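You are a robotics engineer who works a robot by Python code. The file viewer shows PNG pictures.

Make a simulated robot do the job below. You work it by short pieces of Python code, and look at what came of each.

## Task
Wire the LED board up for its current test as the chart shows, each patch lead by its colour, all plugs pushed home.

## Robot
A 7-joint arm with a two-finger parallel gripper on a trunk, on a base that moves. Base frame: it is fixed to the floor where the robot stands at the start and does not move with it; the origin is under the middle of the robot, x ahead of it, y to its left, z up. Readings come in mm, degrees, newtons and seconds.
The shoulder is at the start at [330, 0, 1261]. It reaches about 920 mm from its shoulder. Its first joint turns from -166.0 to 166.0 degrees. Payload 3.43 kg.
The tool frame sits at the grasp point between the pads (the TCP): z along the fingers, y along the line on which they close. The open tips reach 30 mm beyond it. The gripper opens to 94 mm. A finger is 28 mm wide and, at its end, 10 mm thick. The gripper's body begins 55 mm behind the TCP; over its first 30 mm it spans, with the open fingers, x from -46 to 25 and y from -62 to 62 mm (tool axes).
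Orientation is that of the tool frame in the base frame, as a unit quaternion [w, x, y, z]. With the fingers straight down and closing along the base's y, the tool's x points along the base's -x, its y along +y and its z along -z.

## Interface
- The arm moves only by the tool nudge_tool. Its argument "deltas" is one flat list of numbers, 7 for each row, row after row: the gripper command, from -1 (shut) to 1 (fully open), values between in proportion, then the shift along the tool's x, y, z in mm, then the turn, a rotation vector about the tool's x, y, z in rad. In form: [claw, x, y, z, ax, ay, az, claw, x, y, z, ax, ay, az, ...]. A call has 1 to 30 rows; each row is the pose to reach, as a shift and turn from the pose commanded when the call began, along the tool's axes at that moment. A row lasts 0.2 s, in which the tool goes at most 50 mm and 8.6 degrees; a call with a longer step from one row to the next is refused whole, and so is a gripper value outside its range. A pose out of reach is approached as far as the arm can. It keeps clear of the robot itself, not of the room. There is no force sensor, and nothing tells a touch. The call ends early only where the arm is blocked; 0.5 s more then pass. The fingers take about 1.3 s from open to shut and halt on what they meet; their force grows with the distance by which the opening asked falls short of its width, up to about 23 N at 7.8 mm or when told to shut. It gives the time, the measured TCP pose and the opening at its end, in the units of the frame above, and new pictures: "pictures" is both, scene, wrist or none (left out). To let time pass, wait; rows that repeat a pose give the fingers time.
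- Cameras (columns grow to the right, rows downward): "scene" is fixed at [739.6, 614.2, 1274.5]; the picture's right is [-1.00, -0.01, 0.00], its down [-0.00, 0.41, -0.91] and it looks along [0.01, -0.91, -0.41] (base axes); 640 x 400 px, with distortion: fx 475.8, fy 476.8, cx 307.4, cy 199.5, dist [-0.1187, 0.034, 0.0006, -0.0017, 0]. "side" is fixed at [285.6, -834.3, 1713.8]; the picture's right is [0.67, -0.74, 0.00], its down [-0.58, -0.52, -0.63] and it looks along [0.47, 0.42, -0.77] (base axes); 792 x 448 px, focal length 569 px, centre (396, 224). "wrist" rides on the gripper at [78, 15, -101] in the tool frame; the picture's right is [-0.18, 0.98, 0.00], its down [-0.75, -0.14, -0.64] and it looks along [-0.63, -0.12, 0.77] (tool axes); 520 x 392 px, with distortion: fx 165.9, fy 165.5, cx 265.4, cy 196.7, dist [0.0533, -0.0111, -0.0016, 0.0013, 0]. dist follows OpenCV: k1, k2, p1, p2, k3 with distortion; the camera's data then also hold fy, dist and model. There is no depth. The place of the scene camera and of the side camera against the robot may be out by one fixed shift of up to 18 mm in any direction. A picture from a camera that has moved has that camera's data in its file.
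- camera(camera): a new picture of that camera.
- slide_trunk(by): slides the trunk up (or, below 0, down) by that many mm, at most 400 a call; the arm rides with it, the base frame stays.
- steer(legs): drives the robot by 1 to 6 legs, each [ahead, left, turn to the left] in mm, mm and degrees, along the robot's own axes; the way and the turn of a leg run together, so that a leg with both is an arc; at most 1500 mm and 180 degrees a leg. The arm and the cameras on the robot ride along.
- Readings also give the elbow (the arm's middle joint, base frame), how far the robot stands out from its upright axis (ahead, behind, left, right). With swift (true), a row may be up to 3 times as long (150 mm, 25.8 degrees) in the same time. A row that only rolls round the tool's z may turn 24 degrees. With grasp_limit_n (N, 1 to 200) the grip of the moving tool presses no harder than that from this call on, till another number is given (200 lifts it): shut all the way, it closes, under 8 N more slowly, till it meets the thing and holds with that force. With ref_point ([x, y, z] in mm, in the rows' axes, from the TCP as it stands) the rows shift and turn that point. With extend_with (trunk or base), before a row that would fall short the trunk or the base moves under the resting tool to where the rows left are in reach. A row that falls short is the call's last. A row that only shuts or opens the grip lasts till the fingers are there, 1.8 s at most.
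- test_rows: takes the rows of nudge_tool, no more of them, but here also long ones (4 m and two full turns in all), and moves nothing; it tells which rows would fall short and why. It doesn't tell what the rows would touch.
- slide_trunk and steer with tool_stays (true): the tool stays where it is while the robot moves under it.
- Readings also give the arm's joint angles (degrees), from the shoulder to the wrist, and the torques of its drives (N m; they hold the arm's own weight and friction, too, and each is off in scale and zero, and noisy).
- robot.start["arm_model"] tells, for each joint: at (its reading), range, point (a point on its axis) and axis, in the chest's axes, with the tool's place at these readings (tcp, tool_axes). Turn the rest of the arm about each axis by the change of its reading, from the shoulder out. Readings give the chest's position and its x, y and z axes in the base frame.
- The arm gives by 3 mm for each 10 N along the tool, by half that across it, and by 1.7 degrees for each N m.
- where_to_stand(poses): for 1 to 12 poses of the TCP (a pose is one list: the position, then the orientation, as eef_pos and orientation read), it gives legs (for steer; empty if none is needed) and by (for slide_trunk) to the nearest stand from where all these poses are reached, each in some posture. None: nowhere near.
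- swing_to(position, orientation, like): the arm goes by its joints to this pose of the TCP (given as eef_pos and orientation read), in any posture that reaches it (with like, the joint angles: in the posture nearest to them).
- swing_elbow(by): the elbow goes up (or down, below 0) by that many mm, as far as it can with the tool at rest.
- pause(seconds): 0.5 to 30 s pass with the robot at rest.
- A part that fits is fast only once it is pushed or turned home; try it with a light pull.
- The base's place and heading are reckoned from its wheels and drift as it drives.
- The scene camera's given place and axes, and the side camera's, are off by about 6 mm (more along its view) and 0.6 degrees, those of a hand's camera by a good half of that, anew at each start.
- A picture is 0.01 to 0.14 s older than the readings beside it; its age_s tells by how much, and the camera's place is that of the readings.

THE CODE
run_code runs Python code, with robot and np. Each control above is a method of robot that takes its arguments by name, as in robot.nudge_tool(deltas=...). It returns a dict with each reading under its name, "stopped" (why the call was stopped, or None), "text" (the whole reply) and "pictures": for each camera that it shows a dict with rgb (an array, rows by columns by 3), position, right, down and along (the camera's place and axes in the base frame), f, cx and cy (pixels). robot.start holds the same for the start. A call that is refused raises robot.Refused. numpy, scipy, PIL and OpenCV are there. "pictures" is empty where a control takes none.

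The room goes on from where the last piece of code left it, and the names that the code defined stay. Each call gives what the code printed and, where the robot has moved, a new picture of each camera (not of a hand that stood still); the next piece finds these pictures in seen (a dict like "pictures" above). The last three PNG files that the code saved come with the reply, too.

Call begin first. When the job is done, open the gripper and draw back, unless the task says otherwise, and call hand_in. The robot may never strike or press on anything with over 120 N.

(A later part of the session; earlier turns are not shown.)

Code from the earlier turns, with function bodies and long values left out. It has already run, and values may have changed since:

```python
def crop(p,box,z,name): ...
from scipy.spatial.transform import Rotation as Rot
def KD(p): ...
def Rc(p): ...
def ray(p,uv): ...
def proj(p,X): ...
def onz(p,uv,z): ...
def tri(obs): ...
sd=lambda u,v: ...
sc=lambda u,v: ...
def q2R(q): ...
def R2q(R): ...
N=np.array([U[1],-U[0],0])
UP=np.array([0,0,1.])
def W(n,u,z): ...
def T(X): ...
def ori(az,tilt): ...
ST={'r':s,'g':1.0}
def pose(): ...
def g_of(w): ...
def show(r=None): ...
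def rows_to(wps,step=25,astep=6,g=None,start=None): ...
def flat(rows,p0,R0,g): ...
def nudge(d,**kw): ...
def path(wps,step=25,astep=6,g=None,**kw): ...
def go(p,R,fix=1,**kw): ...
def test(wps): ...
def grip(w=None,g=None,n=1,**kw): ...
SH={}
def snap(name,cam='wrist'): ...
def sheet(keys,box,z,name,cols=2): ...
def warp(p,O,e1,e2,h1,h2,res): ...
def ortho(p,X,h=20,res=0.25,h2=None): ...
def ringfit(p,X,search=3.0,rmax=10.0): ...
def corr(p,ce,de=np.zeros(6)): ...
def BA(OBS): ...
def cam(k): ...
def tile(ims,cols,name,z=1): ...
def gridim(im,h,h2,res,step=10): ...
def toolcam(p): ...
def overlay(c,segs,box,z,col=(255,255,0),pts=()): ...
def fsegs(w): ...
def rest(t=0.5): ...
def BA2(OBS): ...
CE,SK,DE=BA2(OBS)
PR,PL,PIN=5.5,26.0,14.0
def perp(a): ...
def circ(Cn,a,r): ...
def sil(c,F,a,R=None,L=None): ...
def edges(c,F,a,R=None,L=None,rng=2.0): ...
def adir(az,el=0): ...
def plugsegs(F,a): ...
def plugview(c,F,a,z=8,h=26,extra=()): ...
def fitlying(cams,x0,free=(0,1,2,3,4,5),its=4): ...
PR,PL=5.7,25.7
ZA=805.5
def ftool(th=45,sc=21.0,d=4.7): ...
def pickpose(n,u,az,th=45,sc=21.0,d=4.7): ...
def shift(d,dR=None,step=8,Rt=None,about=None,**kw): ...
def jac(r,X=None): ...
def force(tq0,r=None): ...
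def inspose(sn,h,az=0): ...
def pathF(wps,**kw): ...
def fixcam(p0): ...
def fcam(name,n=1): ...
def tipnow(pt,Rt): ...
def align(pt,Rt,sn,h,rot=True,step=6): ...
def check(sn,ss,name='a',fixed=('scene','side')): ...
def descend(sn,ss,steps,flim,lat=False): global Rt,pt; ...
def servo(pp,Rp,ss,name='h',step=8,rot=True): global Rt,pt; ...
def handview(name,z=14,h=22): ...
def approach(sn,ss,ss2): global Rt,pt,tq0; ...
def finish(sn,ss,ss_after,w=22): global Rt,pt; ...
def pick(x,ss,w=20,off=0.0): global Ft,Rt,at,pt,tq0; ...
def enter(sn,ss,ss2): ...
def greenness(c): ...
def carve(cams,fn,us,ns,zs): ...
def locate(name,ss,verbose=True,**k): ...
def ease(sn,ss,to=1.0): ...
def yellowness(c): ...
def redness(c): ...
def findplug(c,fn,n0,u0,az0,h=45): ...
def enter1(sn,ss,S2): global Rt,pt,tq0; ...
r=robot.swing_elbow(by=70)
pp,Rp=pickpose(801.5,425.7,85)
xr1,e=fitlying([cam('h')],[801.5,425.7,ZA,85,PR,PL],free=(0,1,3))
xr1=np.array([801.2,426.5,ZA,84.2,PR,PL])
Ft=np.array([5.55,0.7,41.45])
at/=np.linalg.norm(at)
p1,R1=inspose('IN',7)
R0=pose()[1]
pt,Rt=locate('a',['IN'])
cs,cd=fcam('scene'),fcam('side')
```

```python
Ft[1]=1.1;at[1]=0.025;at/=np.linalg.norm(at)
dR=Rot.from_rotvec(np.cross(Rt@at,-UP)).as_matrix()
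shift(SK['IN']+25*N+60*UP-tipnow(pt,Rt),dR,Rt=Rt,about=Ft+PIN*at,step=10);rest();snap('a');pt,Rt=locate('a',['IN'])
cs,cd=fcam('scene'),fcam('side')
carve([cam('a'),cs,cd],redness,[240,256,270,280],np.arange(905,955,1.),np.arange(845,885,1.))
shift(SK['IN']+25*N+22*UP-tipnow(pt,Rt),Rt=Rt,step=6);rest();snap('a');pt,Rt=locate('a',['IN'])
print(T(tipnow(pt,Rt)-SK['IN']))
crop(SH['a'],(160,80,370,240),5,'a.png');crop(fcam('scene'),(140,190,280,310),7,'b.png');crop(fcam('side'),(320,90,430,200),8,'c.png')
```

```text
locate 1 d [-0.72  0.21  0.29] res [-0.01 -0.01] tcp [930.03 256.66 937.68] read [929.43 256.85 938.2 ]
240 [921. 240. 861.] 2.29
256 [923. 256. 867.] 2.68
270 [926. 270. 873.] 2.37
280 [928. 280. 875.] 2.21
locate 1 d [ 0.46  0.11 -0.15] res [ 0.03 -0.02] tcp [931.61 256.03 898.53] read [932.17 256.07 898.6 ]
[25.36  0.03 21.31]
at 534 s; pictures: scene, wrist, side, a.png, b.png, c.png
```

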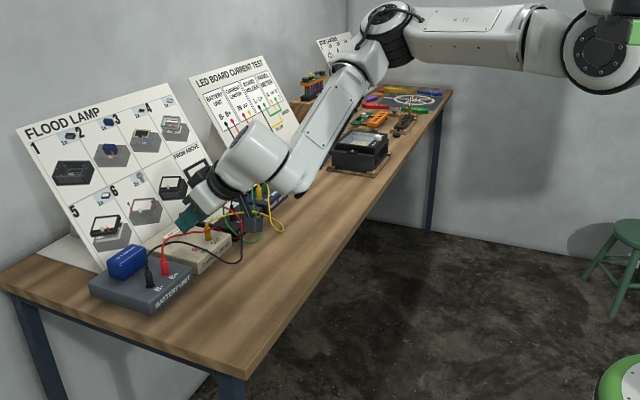

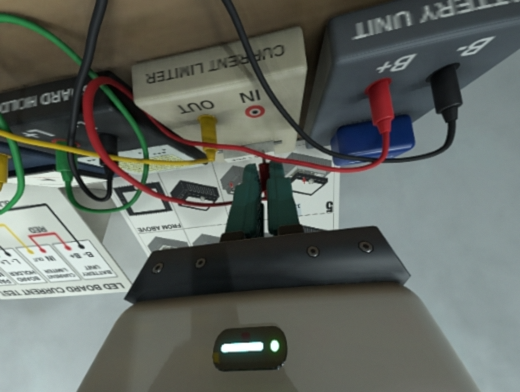

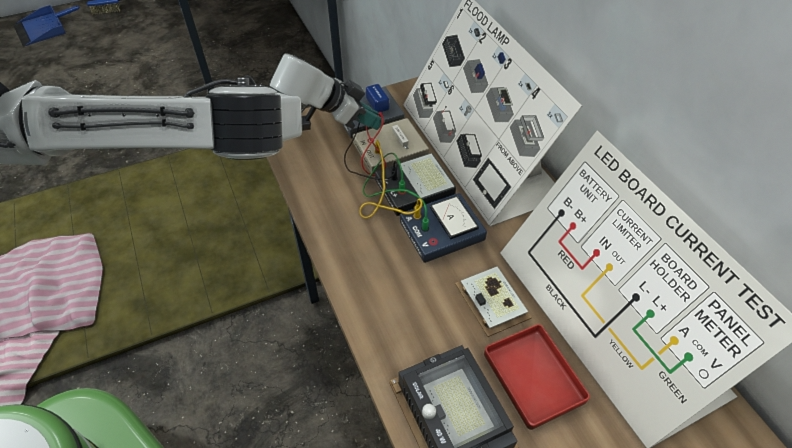

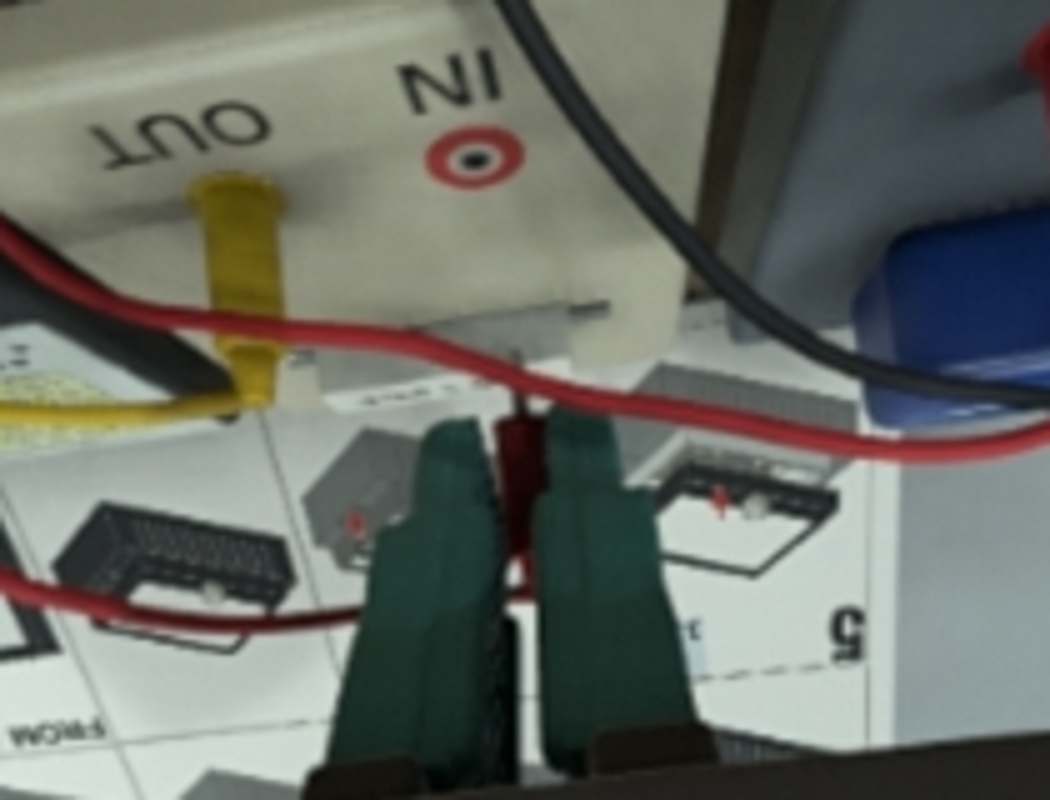

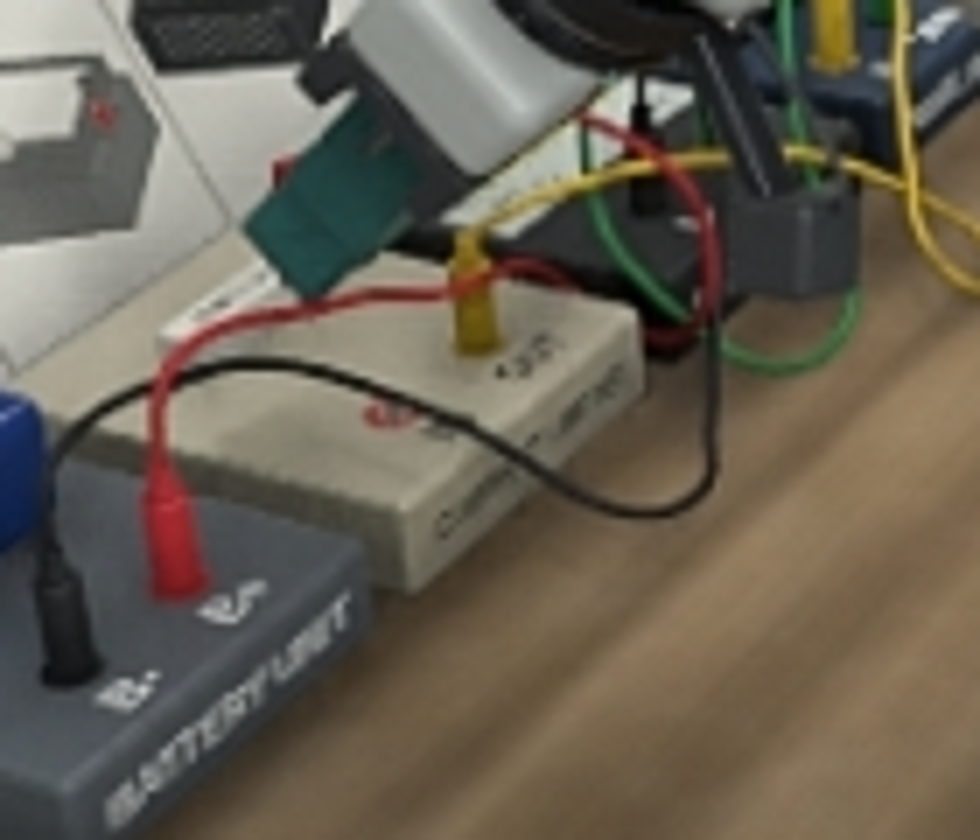

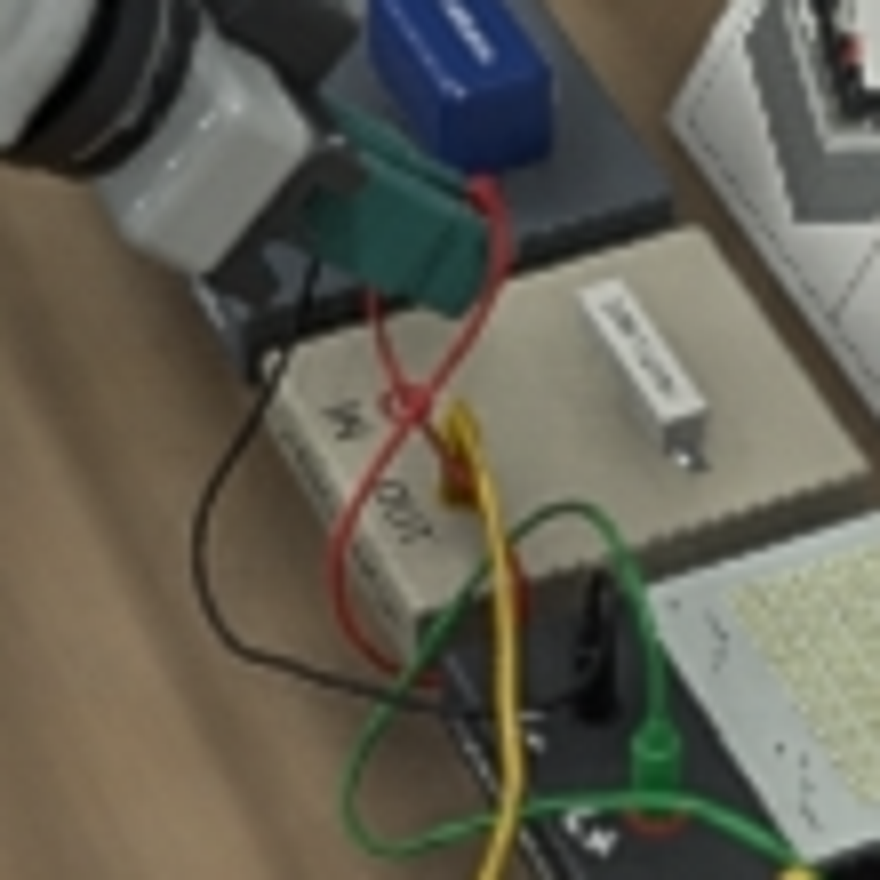

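```python
tq0=np.array(ST['r']['joint torques'])
shift(SK['IN']+25*N+5*UP-tipnow(pt,Rt),Rt=Rt,step=4);rest();snap('b');pt,Rt=locate('b',['IN'],False);print(T(tipnow(pt,Rt)-SK['IN']),force(tq0))
shift(SK['IN']+5*UP-tipnow(pt,Rt),Rt=Rt,step=3)
pt,Rt=check('IN',['IN']);print(force(tq0))
sheet(['b','a'],(170,90,360,240),4.5,'b.png');crop(fcam('scene'),(140,190,280,310),7,'c.png')
```

```text
[24.57 -1.21  5.56] [ 0.27  0.04 -0.23]
locate 1 d [-0.05 -1.06  1.06] res [-0.23  0.23] tcp [906.27 256.66 881.6 ] read [906.08 256.44 882.2 ]
tip-socket [0.04 0.65 4.39] axis [-0.    0.01 -1.  ] w 10.6
[ 2.09  0.19 -1.24]
at 538 s; pictures: scene, wrist, side, a.png, b.png, c.png
```

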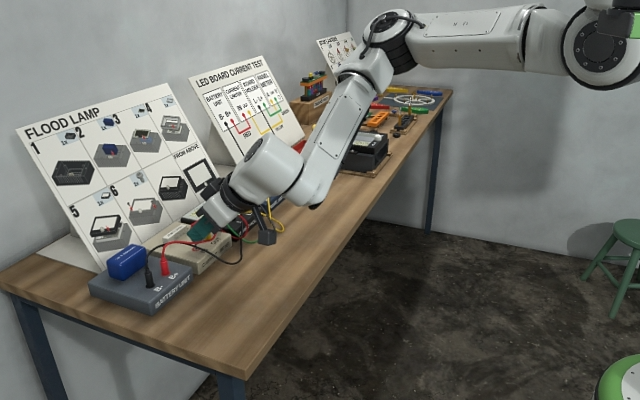

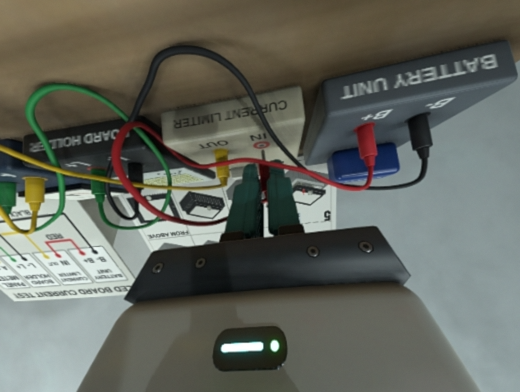

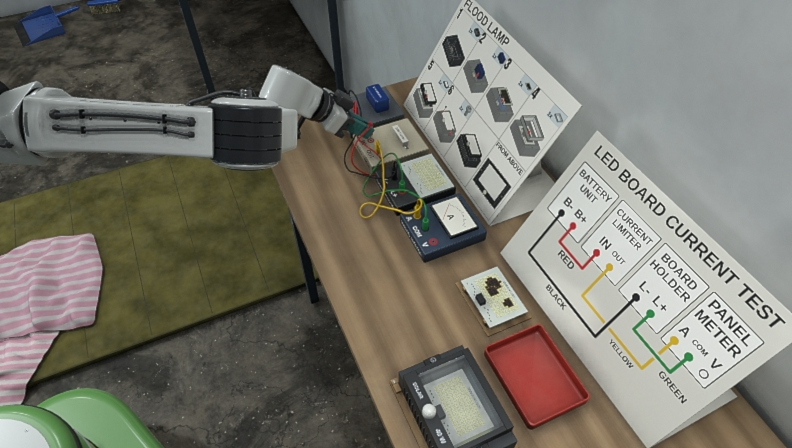

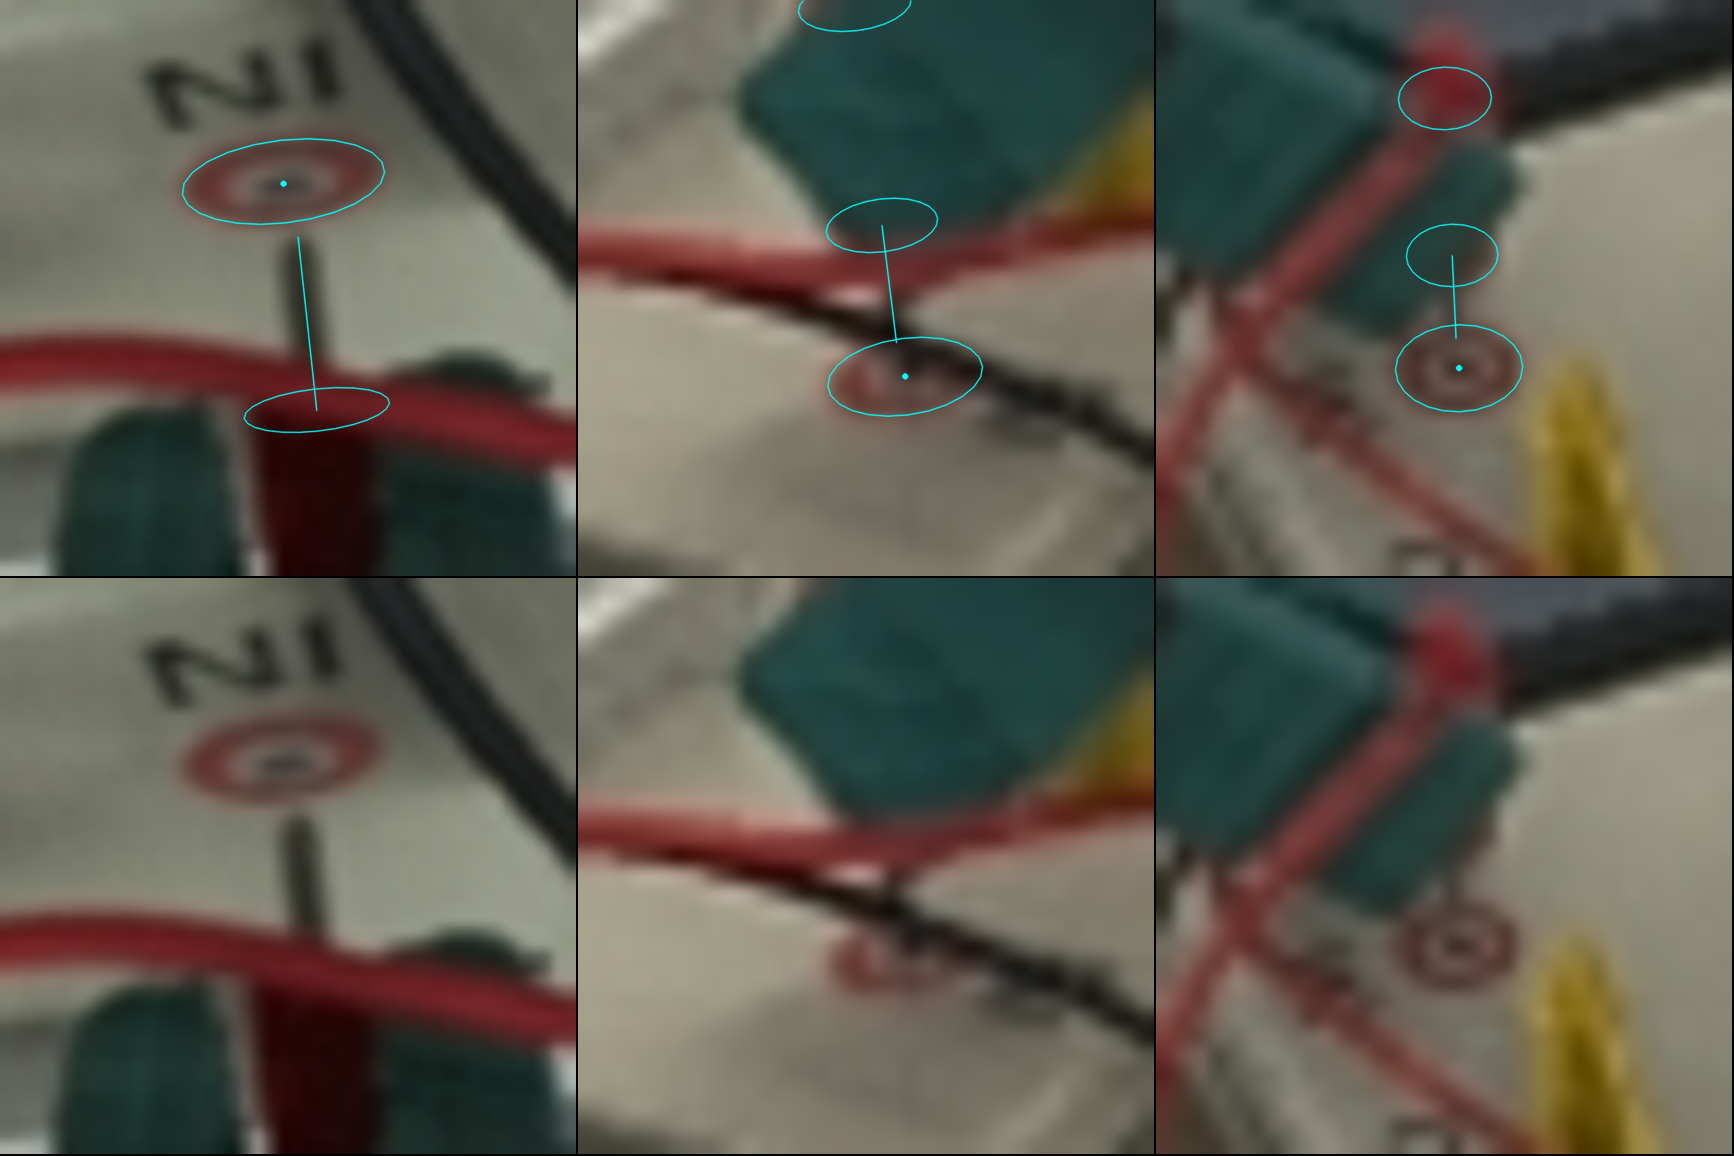

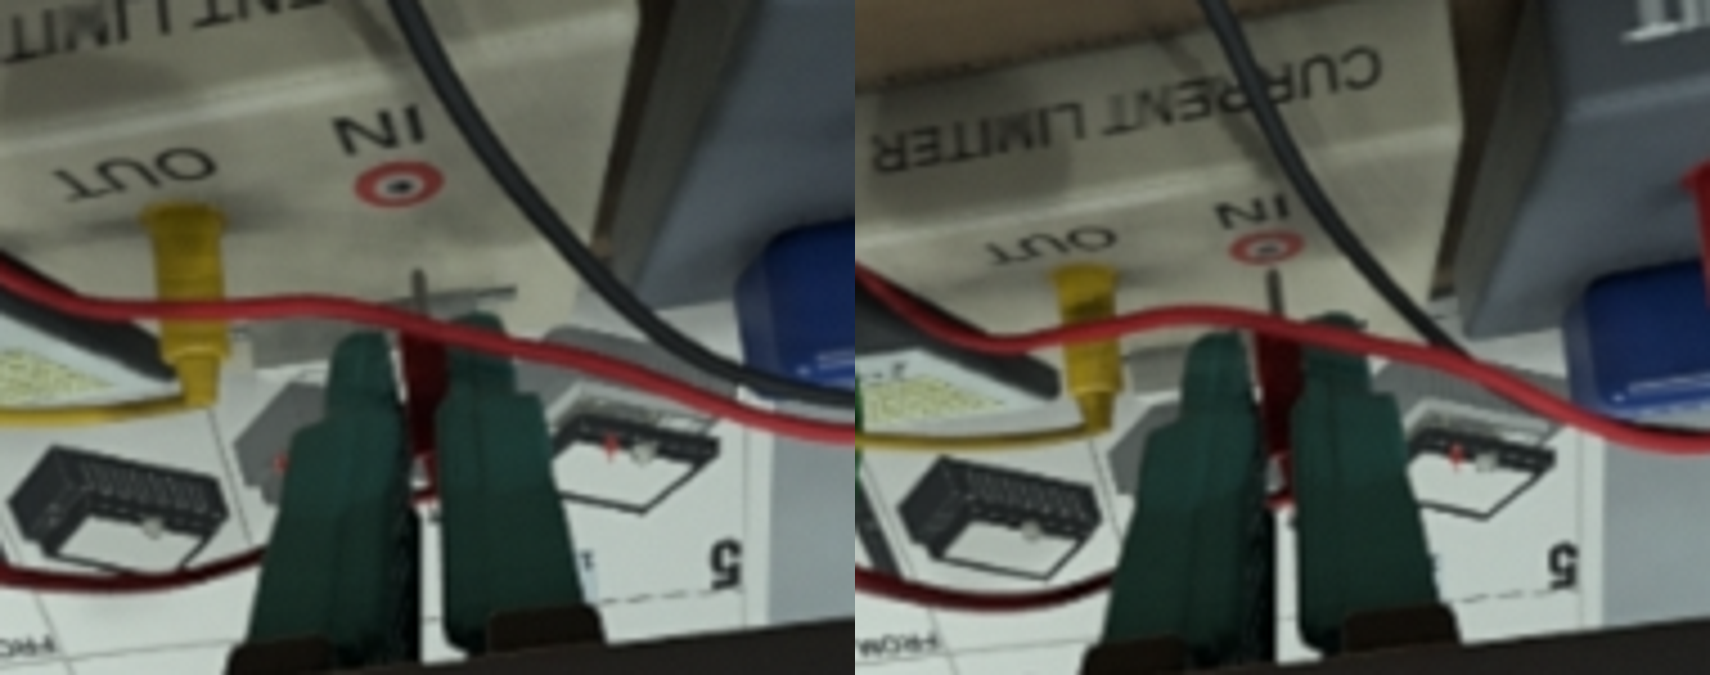

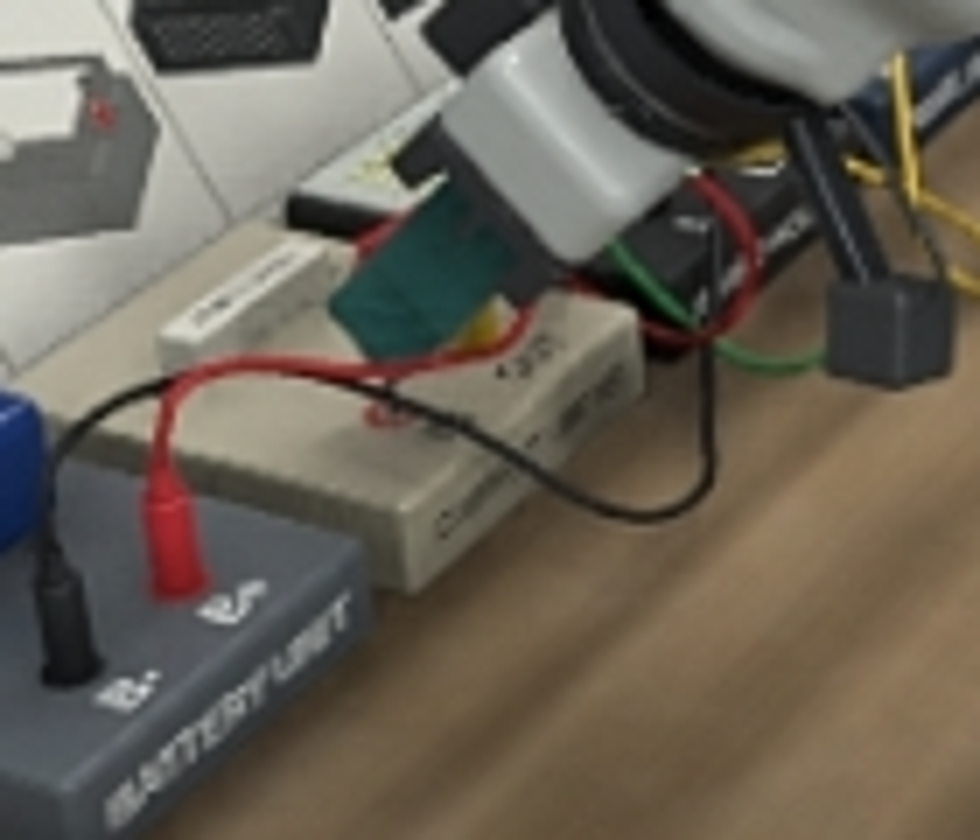

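```python
e=T(tipnow(pt,Rt)-SK['IN']);tq0=np.array(ST['r']['joint torques'])
shift(W(-0.6*e[0],-1.0*e[1],1.5-e[2]),Rt=Rt)
descend('IN',[],[1.5,1.5,1.5,1.5],5)
if force(tq0)[2]<5: descend('IN',[],[3,3],9)
pt,Rt=check('IN',[])
cs,cd=fcam('scene'),fcam('side')
carve([cam('a'),cs,cd],redness,[235,245,256,266,276],np.arange(885,925,.5),np.arange(831,865,.5))
print('finger corner',T(pt+Rt@np.array([14,0,30.])))
crop(SH['a'],(170,90,360,240),5,'b.png')
```

```text
dz 1.5 tip [0.21 0.66 0.75] F [ 0.38  0.44 -0.38] w 10.6
dz 1.5 tip [ 0.16  0.9  -2.04] F [-1.09 -0.02  0.48] w 10.6
dz 1.5 tip [ 0.06  0.41 -2.27] F [-0.34 -0.25  0.82] w 10.6
dz 1.5 tip [-0.14  0.08 -4.33] F [ 1.17 -0.11  1.68] w 10.6
dz 3 tip [ 1.34  1.26 -5.77] F [-1.2  -0.49  4.82] w 10.6
dz 3 tip [ 0.1  -0.14 -8.01] F [0.43 0.19 3.1 ] w 10.6
locate 0 d [-0.24  0.45 -0.12] res [] tcp [906.21 255.93 869.14] read [905.98 256.4  869.1 ]
tip-socket [ 0.1  -0.14 -8.01] axis [ 0.    0.01 -1.  ] w 10.6
235 [885.  235.  848.5] 1.67
245 [904.  245.  839.5] 1.58
256 [902.  256.  841.5] 2.18
266 [915.5 266.  840.5] 2.27
276 [921. 276. 844.] 1.98
finger corner [917.59 255.28 838.05]
at 546 s; pictures: scene, wrist, side, a.png, b.png
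```

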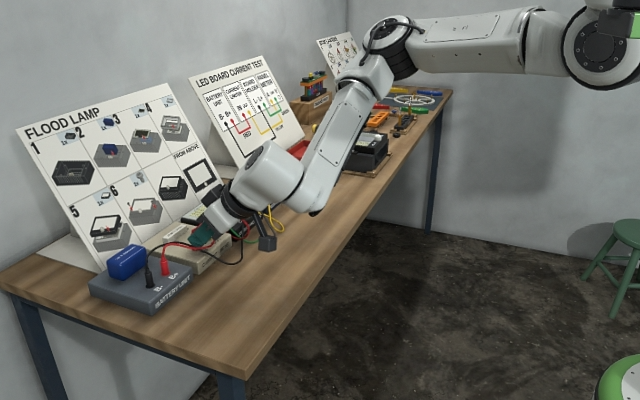

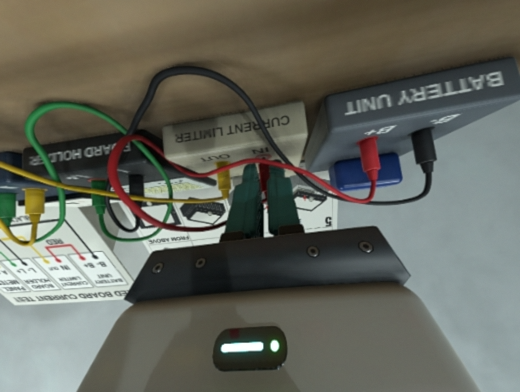

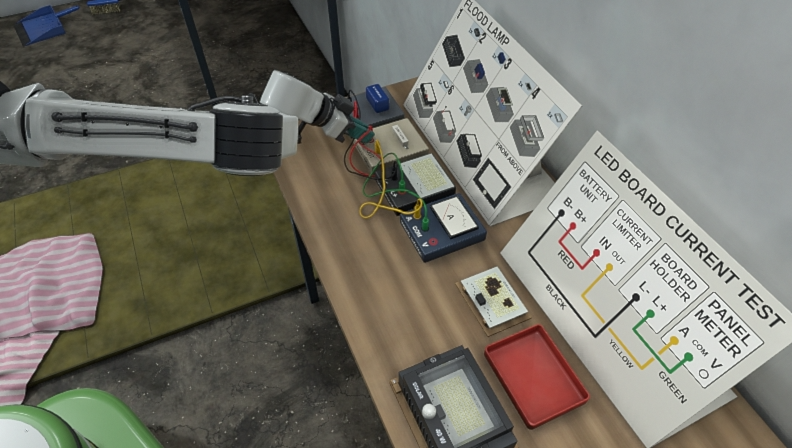

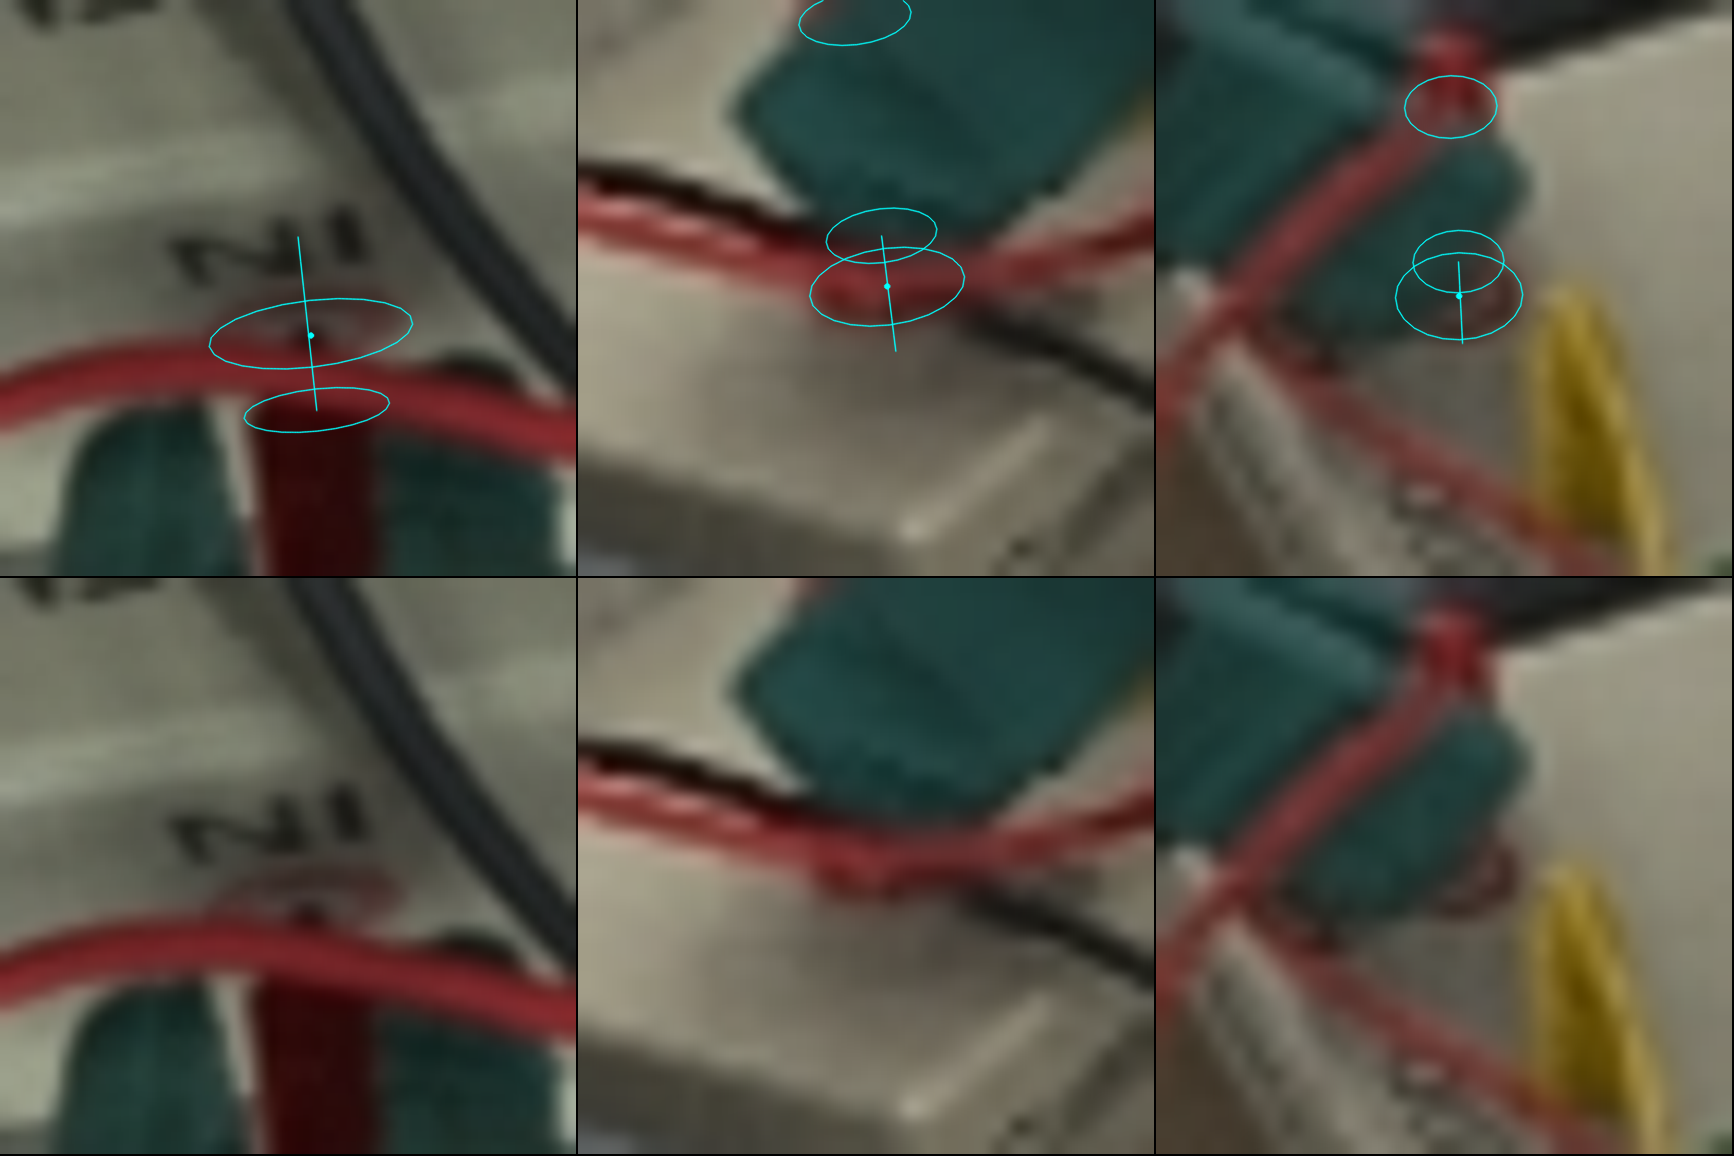

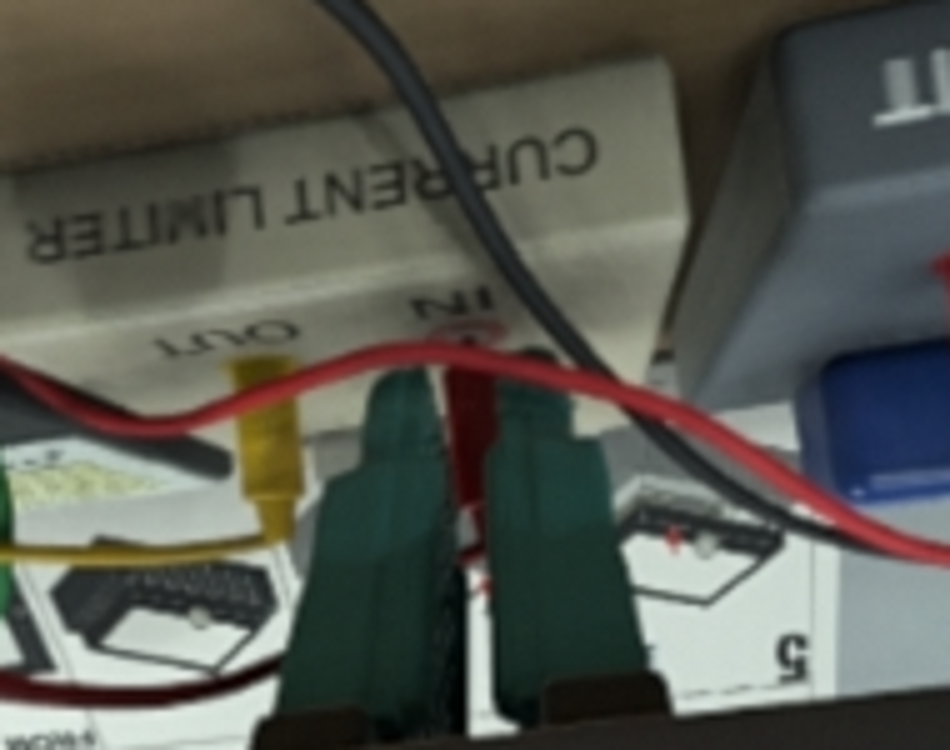

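```python
descend('IN',[],[3,2,2,2,2,2,1.5,1.5],15.5)
pt,Rt=check('IN',[])
```

```text
dz 3 tip [ 0.79 -0.36 -9.57] F [-3.35  0.47  8.08] w 10.6
dz 2 tip [ 0.4  -0.17 -9.72] F [-2.39  0.5  10.21] w 10.6
dz 2 tip [  0.51   0.48 -13.13] F [-0.56  0.98  7.68] w 10.6
dz 2 tip [  0.31   0.48 -14.48] F [-2.39  0.83  9.23] w 10.6
dz 2 tip [  0.26   0.58 -15.09] F [-1.32  0.63 13.58] w 10.3
dz 2 tip [  0.79  -0.11 -14.61] F [-2.42  0.2  16.26] w 10.6
locate 0 d [-0.46  0.1  -0.3 ] res [] tcp [906.28 255.84 862.19] read [905.83 256.01 861.9 ]
tip-socket [  0.8   -0.16 -14.6 ] axis [ 0.02  0.01 -1.  ] w 10.6
at 552 s; pictures: scene, wrist, side, a.png
```

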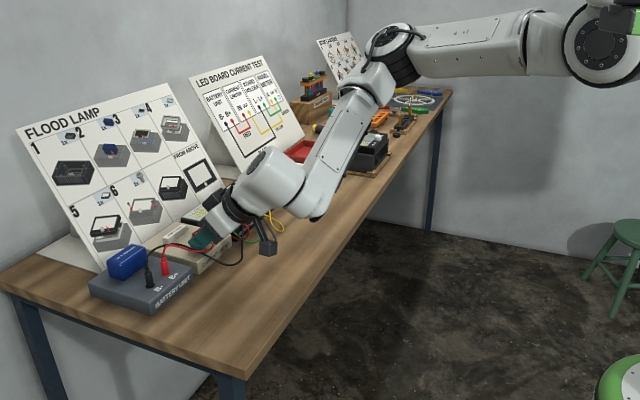

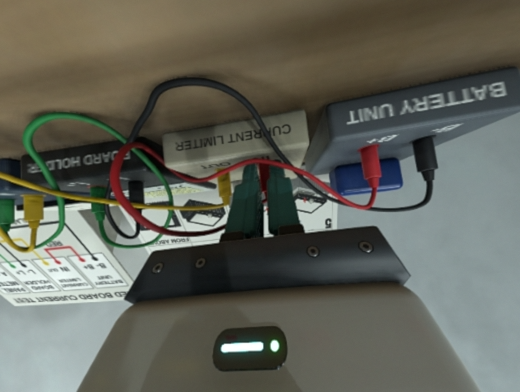

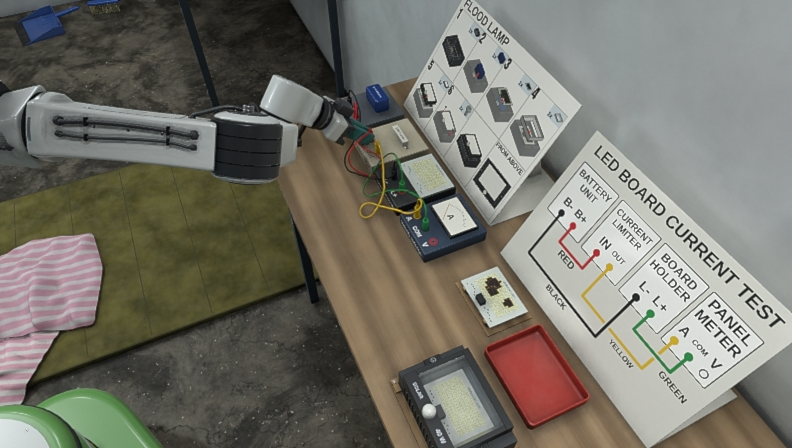

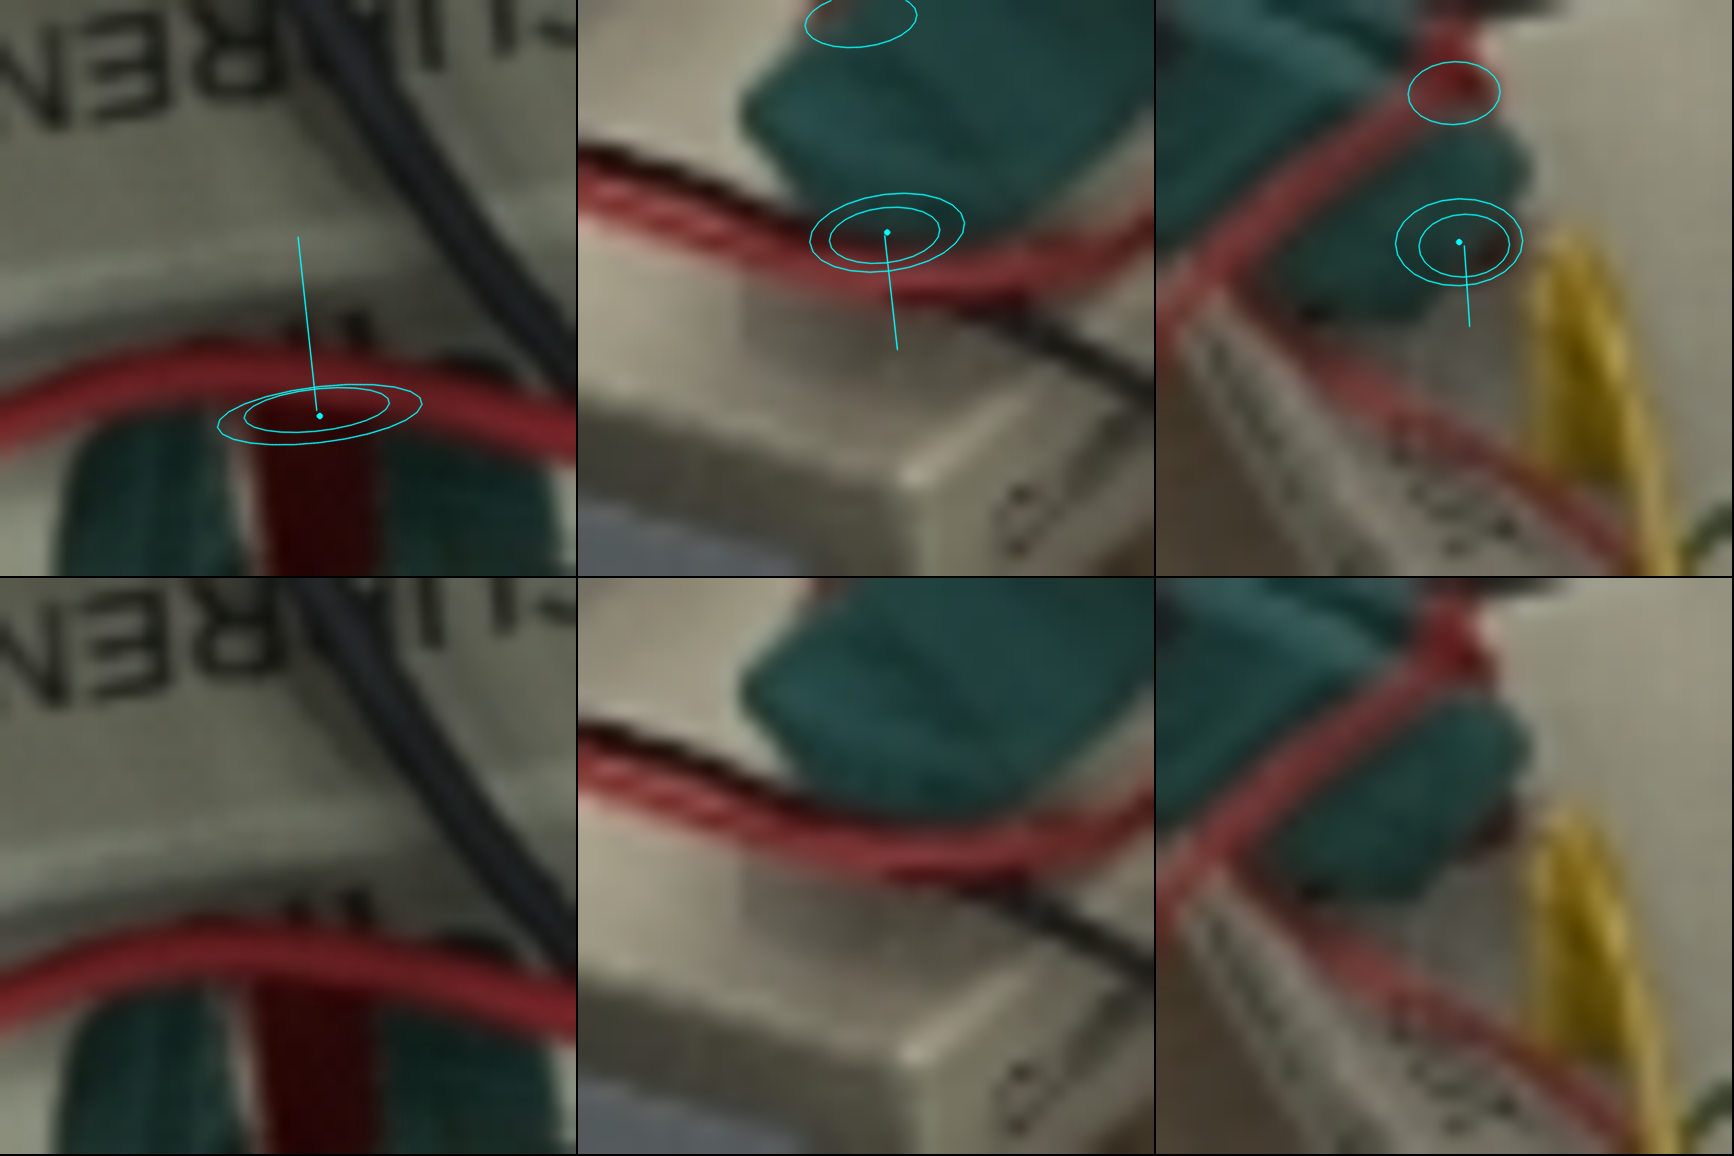

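```python
finish('IN',[],[],w=18)
p0,R0=pose(); print(T(p0))
```

```text
dz -4 tip [  1.09   0.15 -14.92] F [-2.79  0.36 11.54] w 10.6
dz -4 tip [  1.02  -0.07 -14.45] F [-1.88  1.42  4.02] w 10.6
dz -2.934101603661916 tip [  0.04  -0.13 -14.45] F [ 3.76  3.18 -3.59] w 10.9
locate 0 d [-0.47  0.04 -0.66] res [] tcp [878.47 256.54 892.61] read [878.   256.61 891.9 ]
[878.   256.61 891.9 ]
at 558 s; pictures: scene, wrist, side, a.png
```

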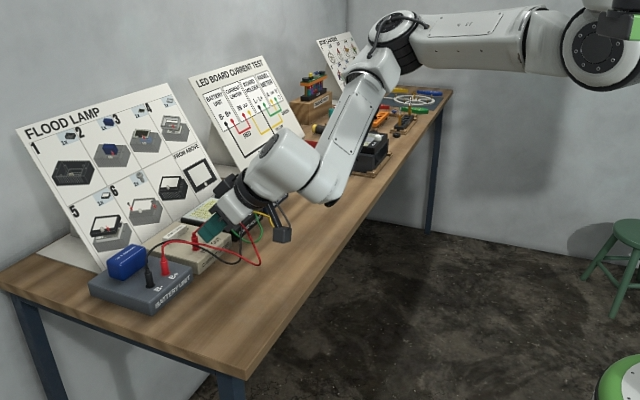

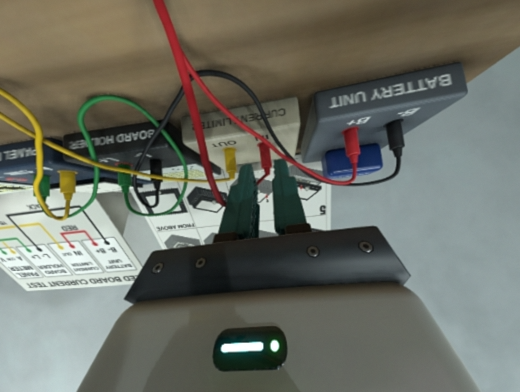

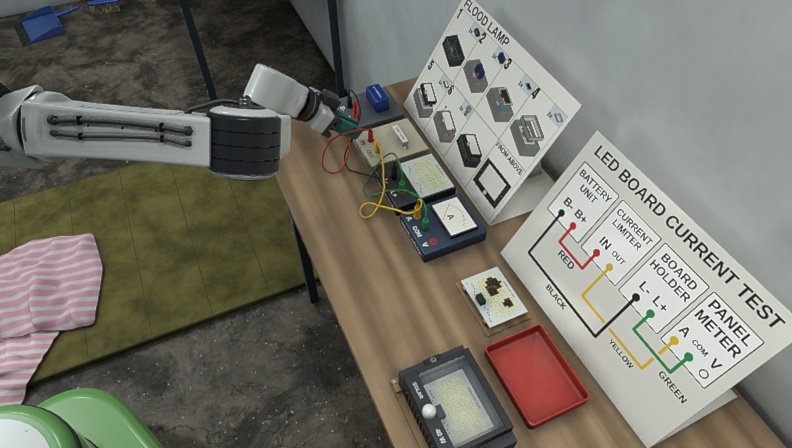

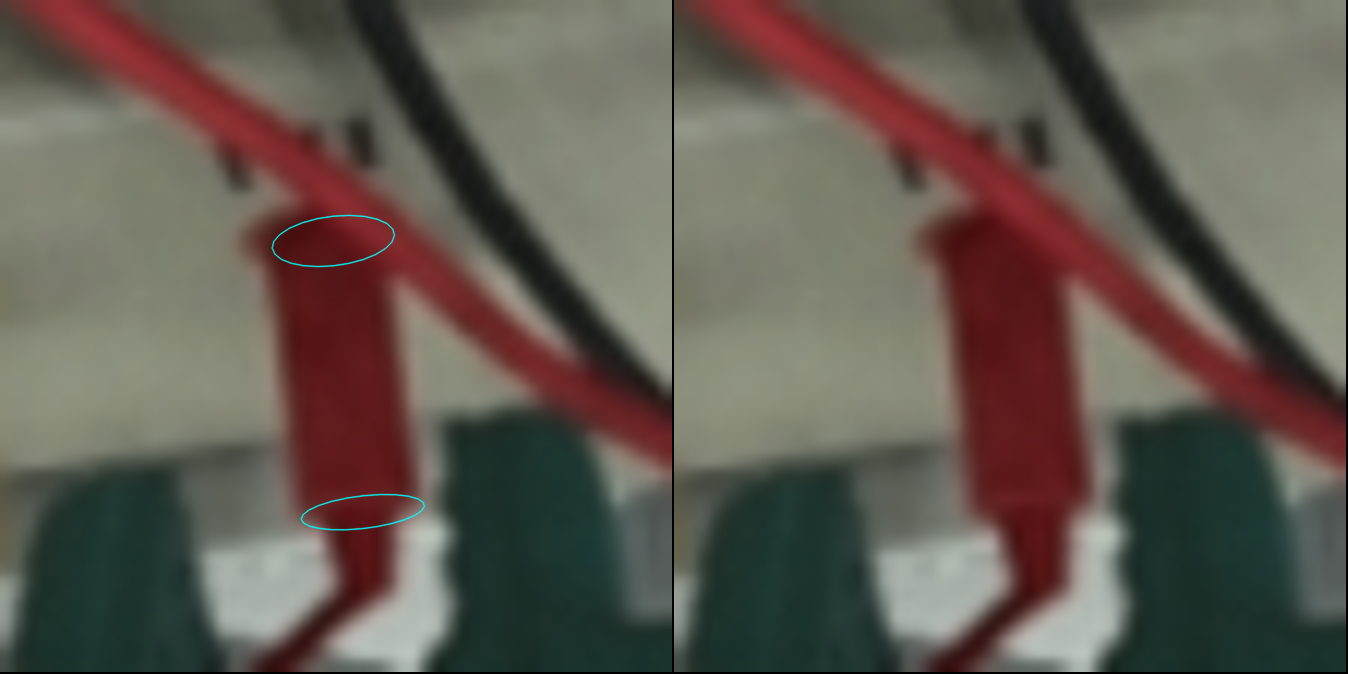

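```python
crop(seen['wrist'],(170,90,340,250),6,'a.png')
crop(seen['side'],(300,80,420,200),8,'b.png')
crop(seen['scene'],(140,190,300,310),7,'c.png')
```

```text
at 558 s; pictures: a.png, b.png, c.png
```

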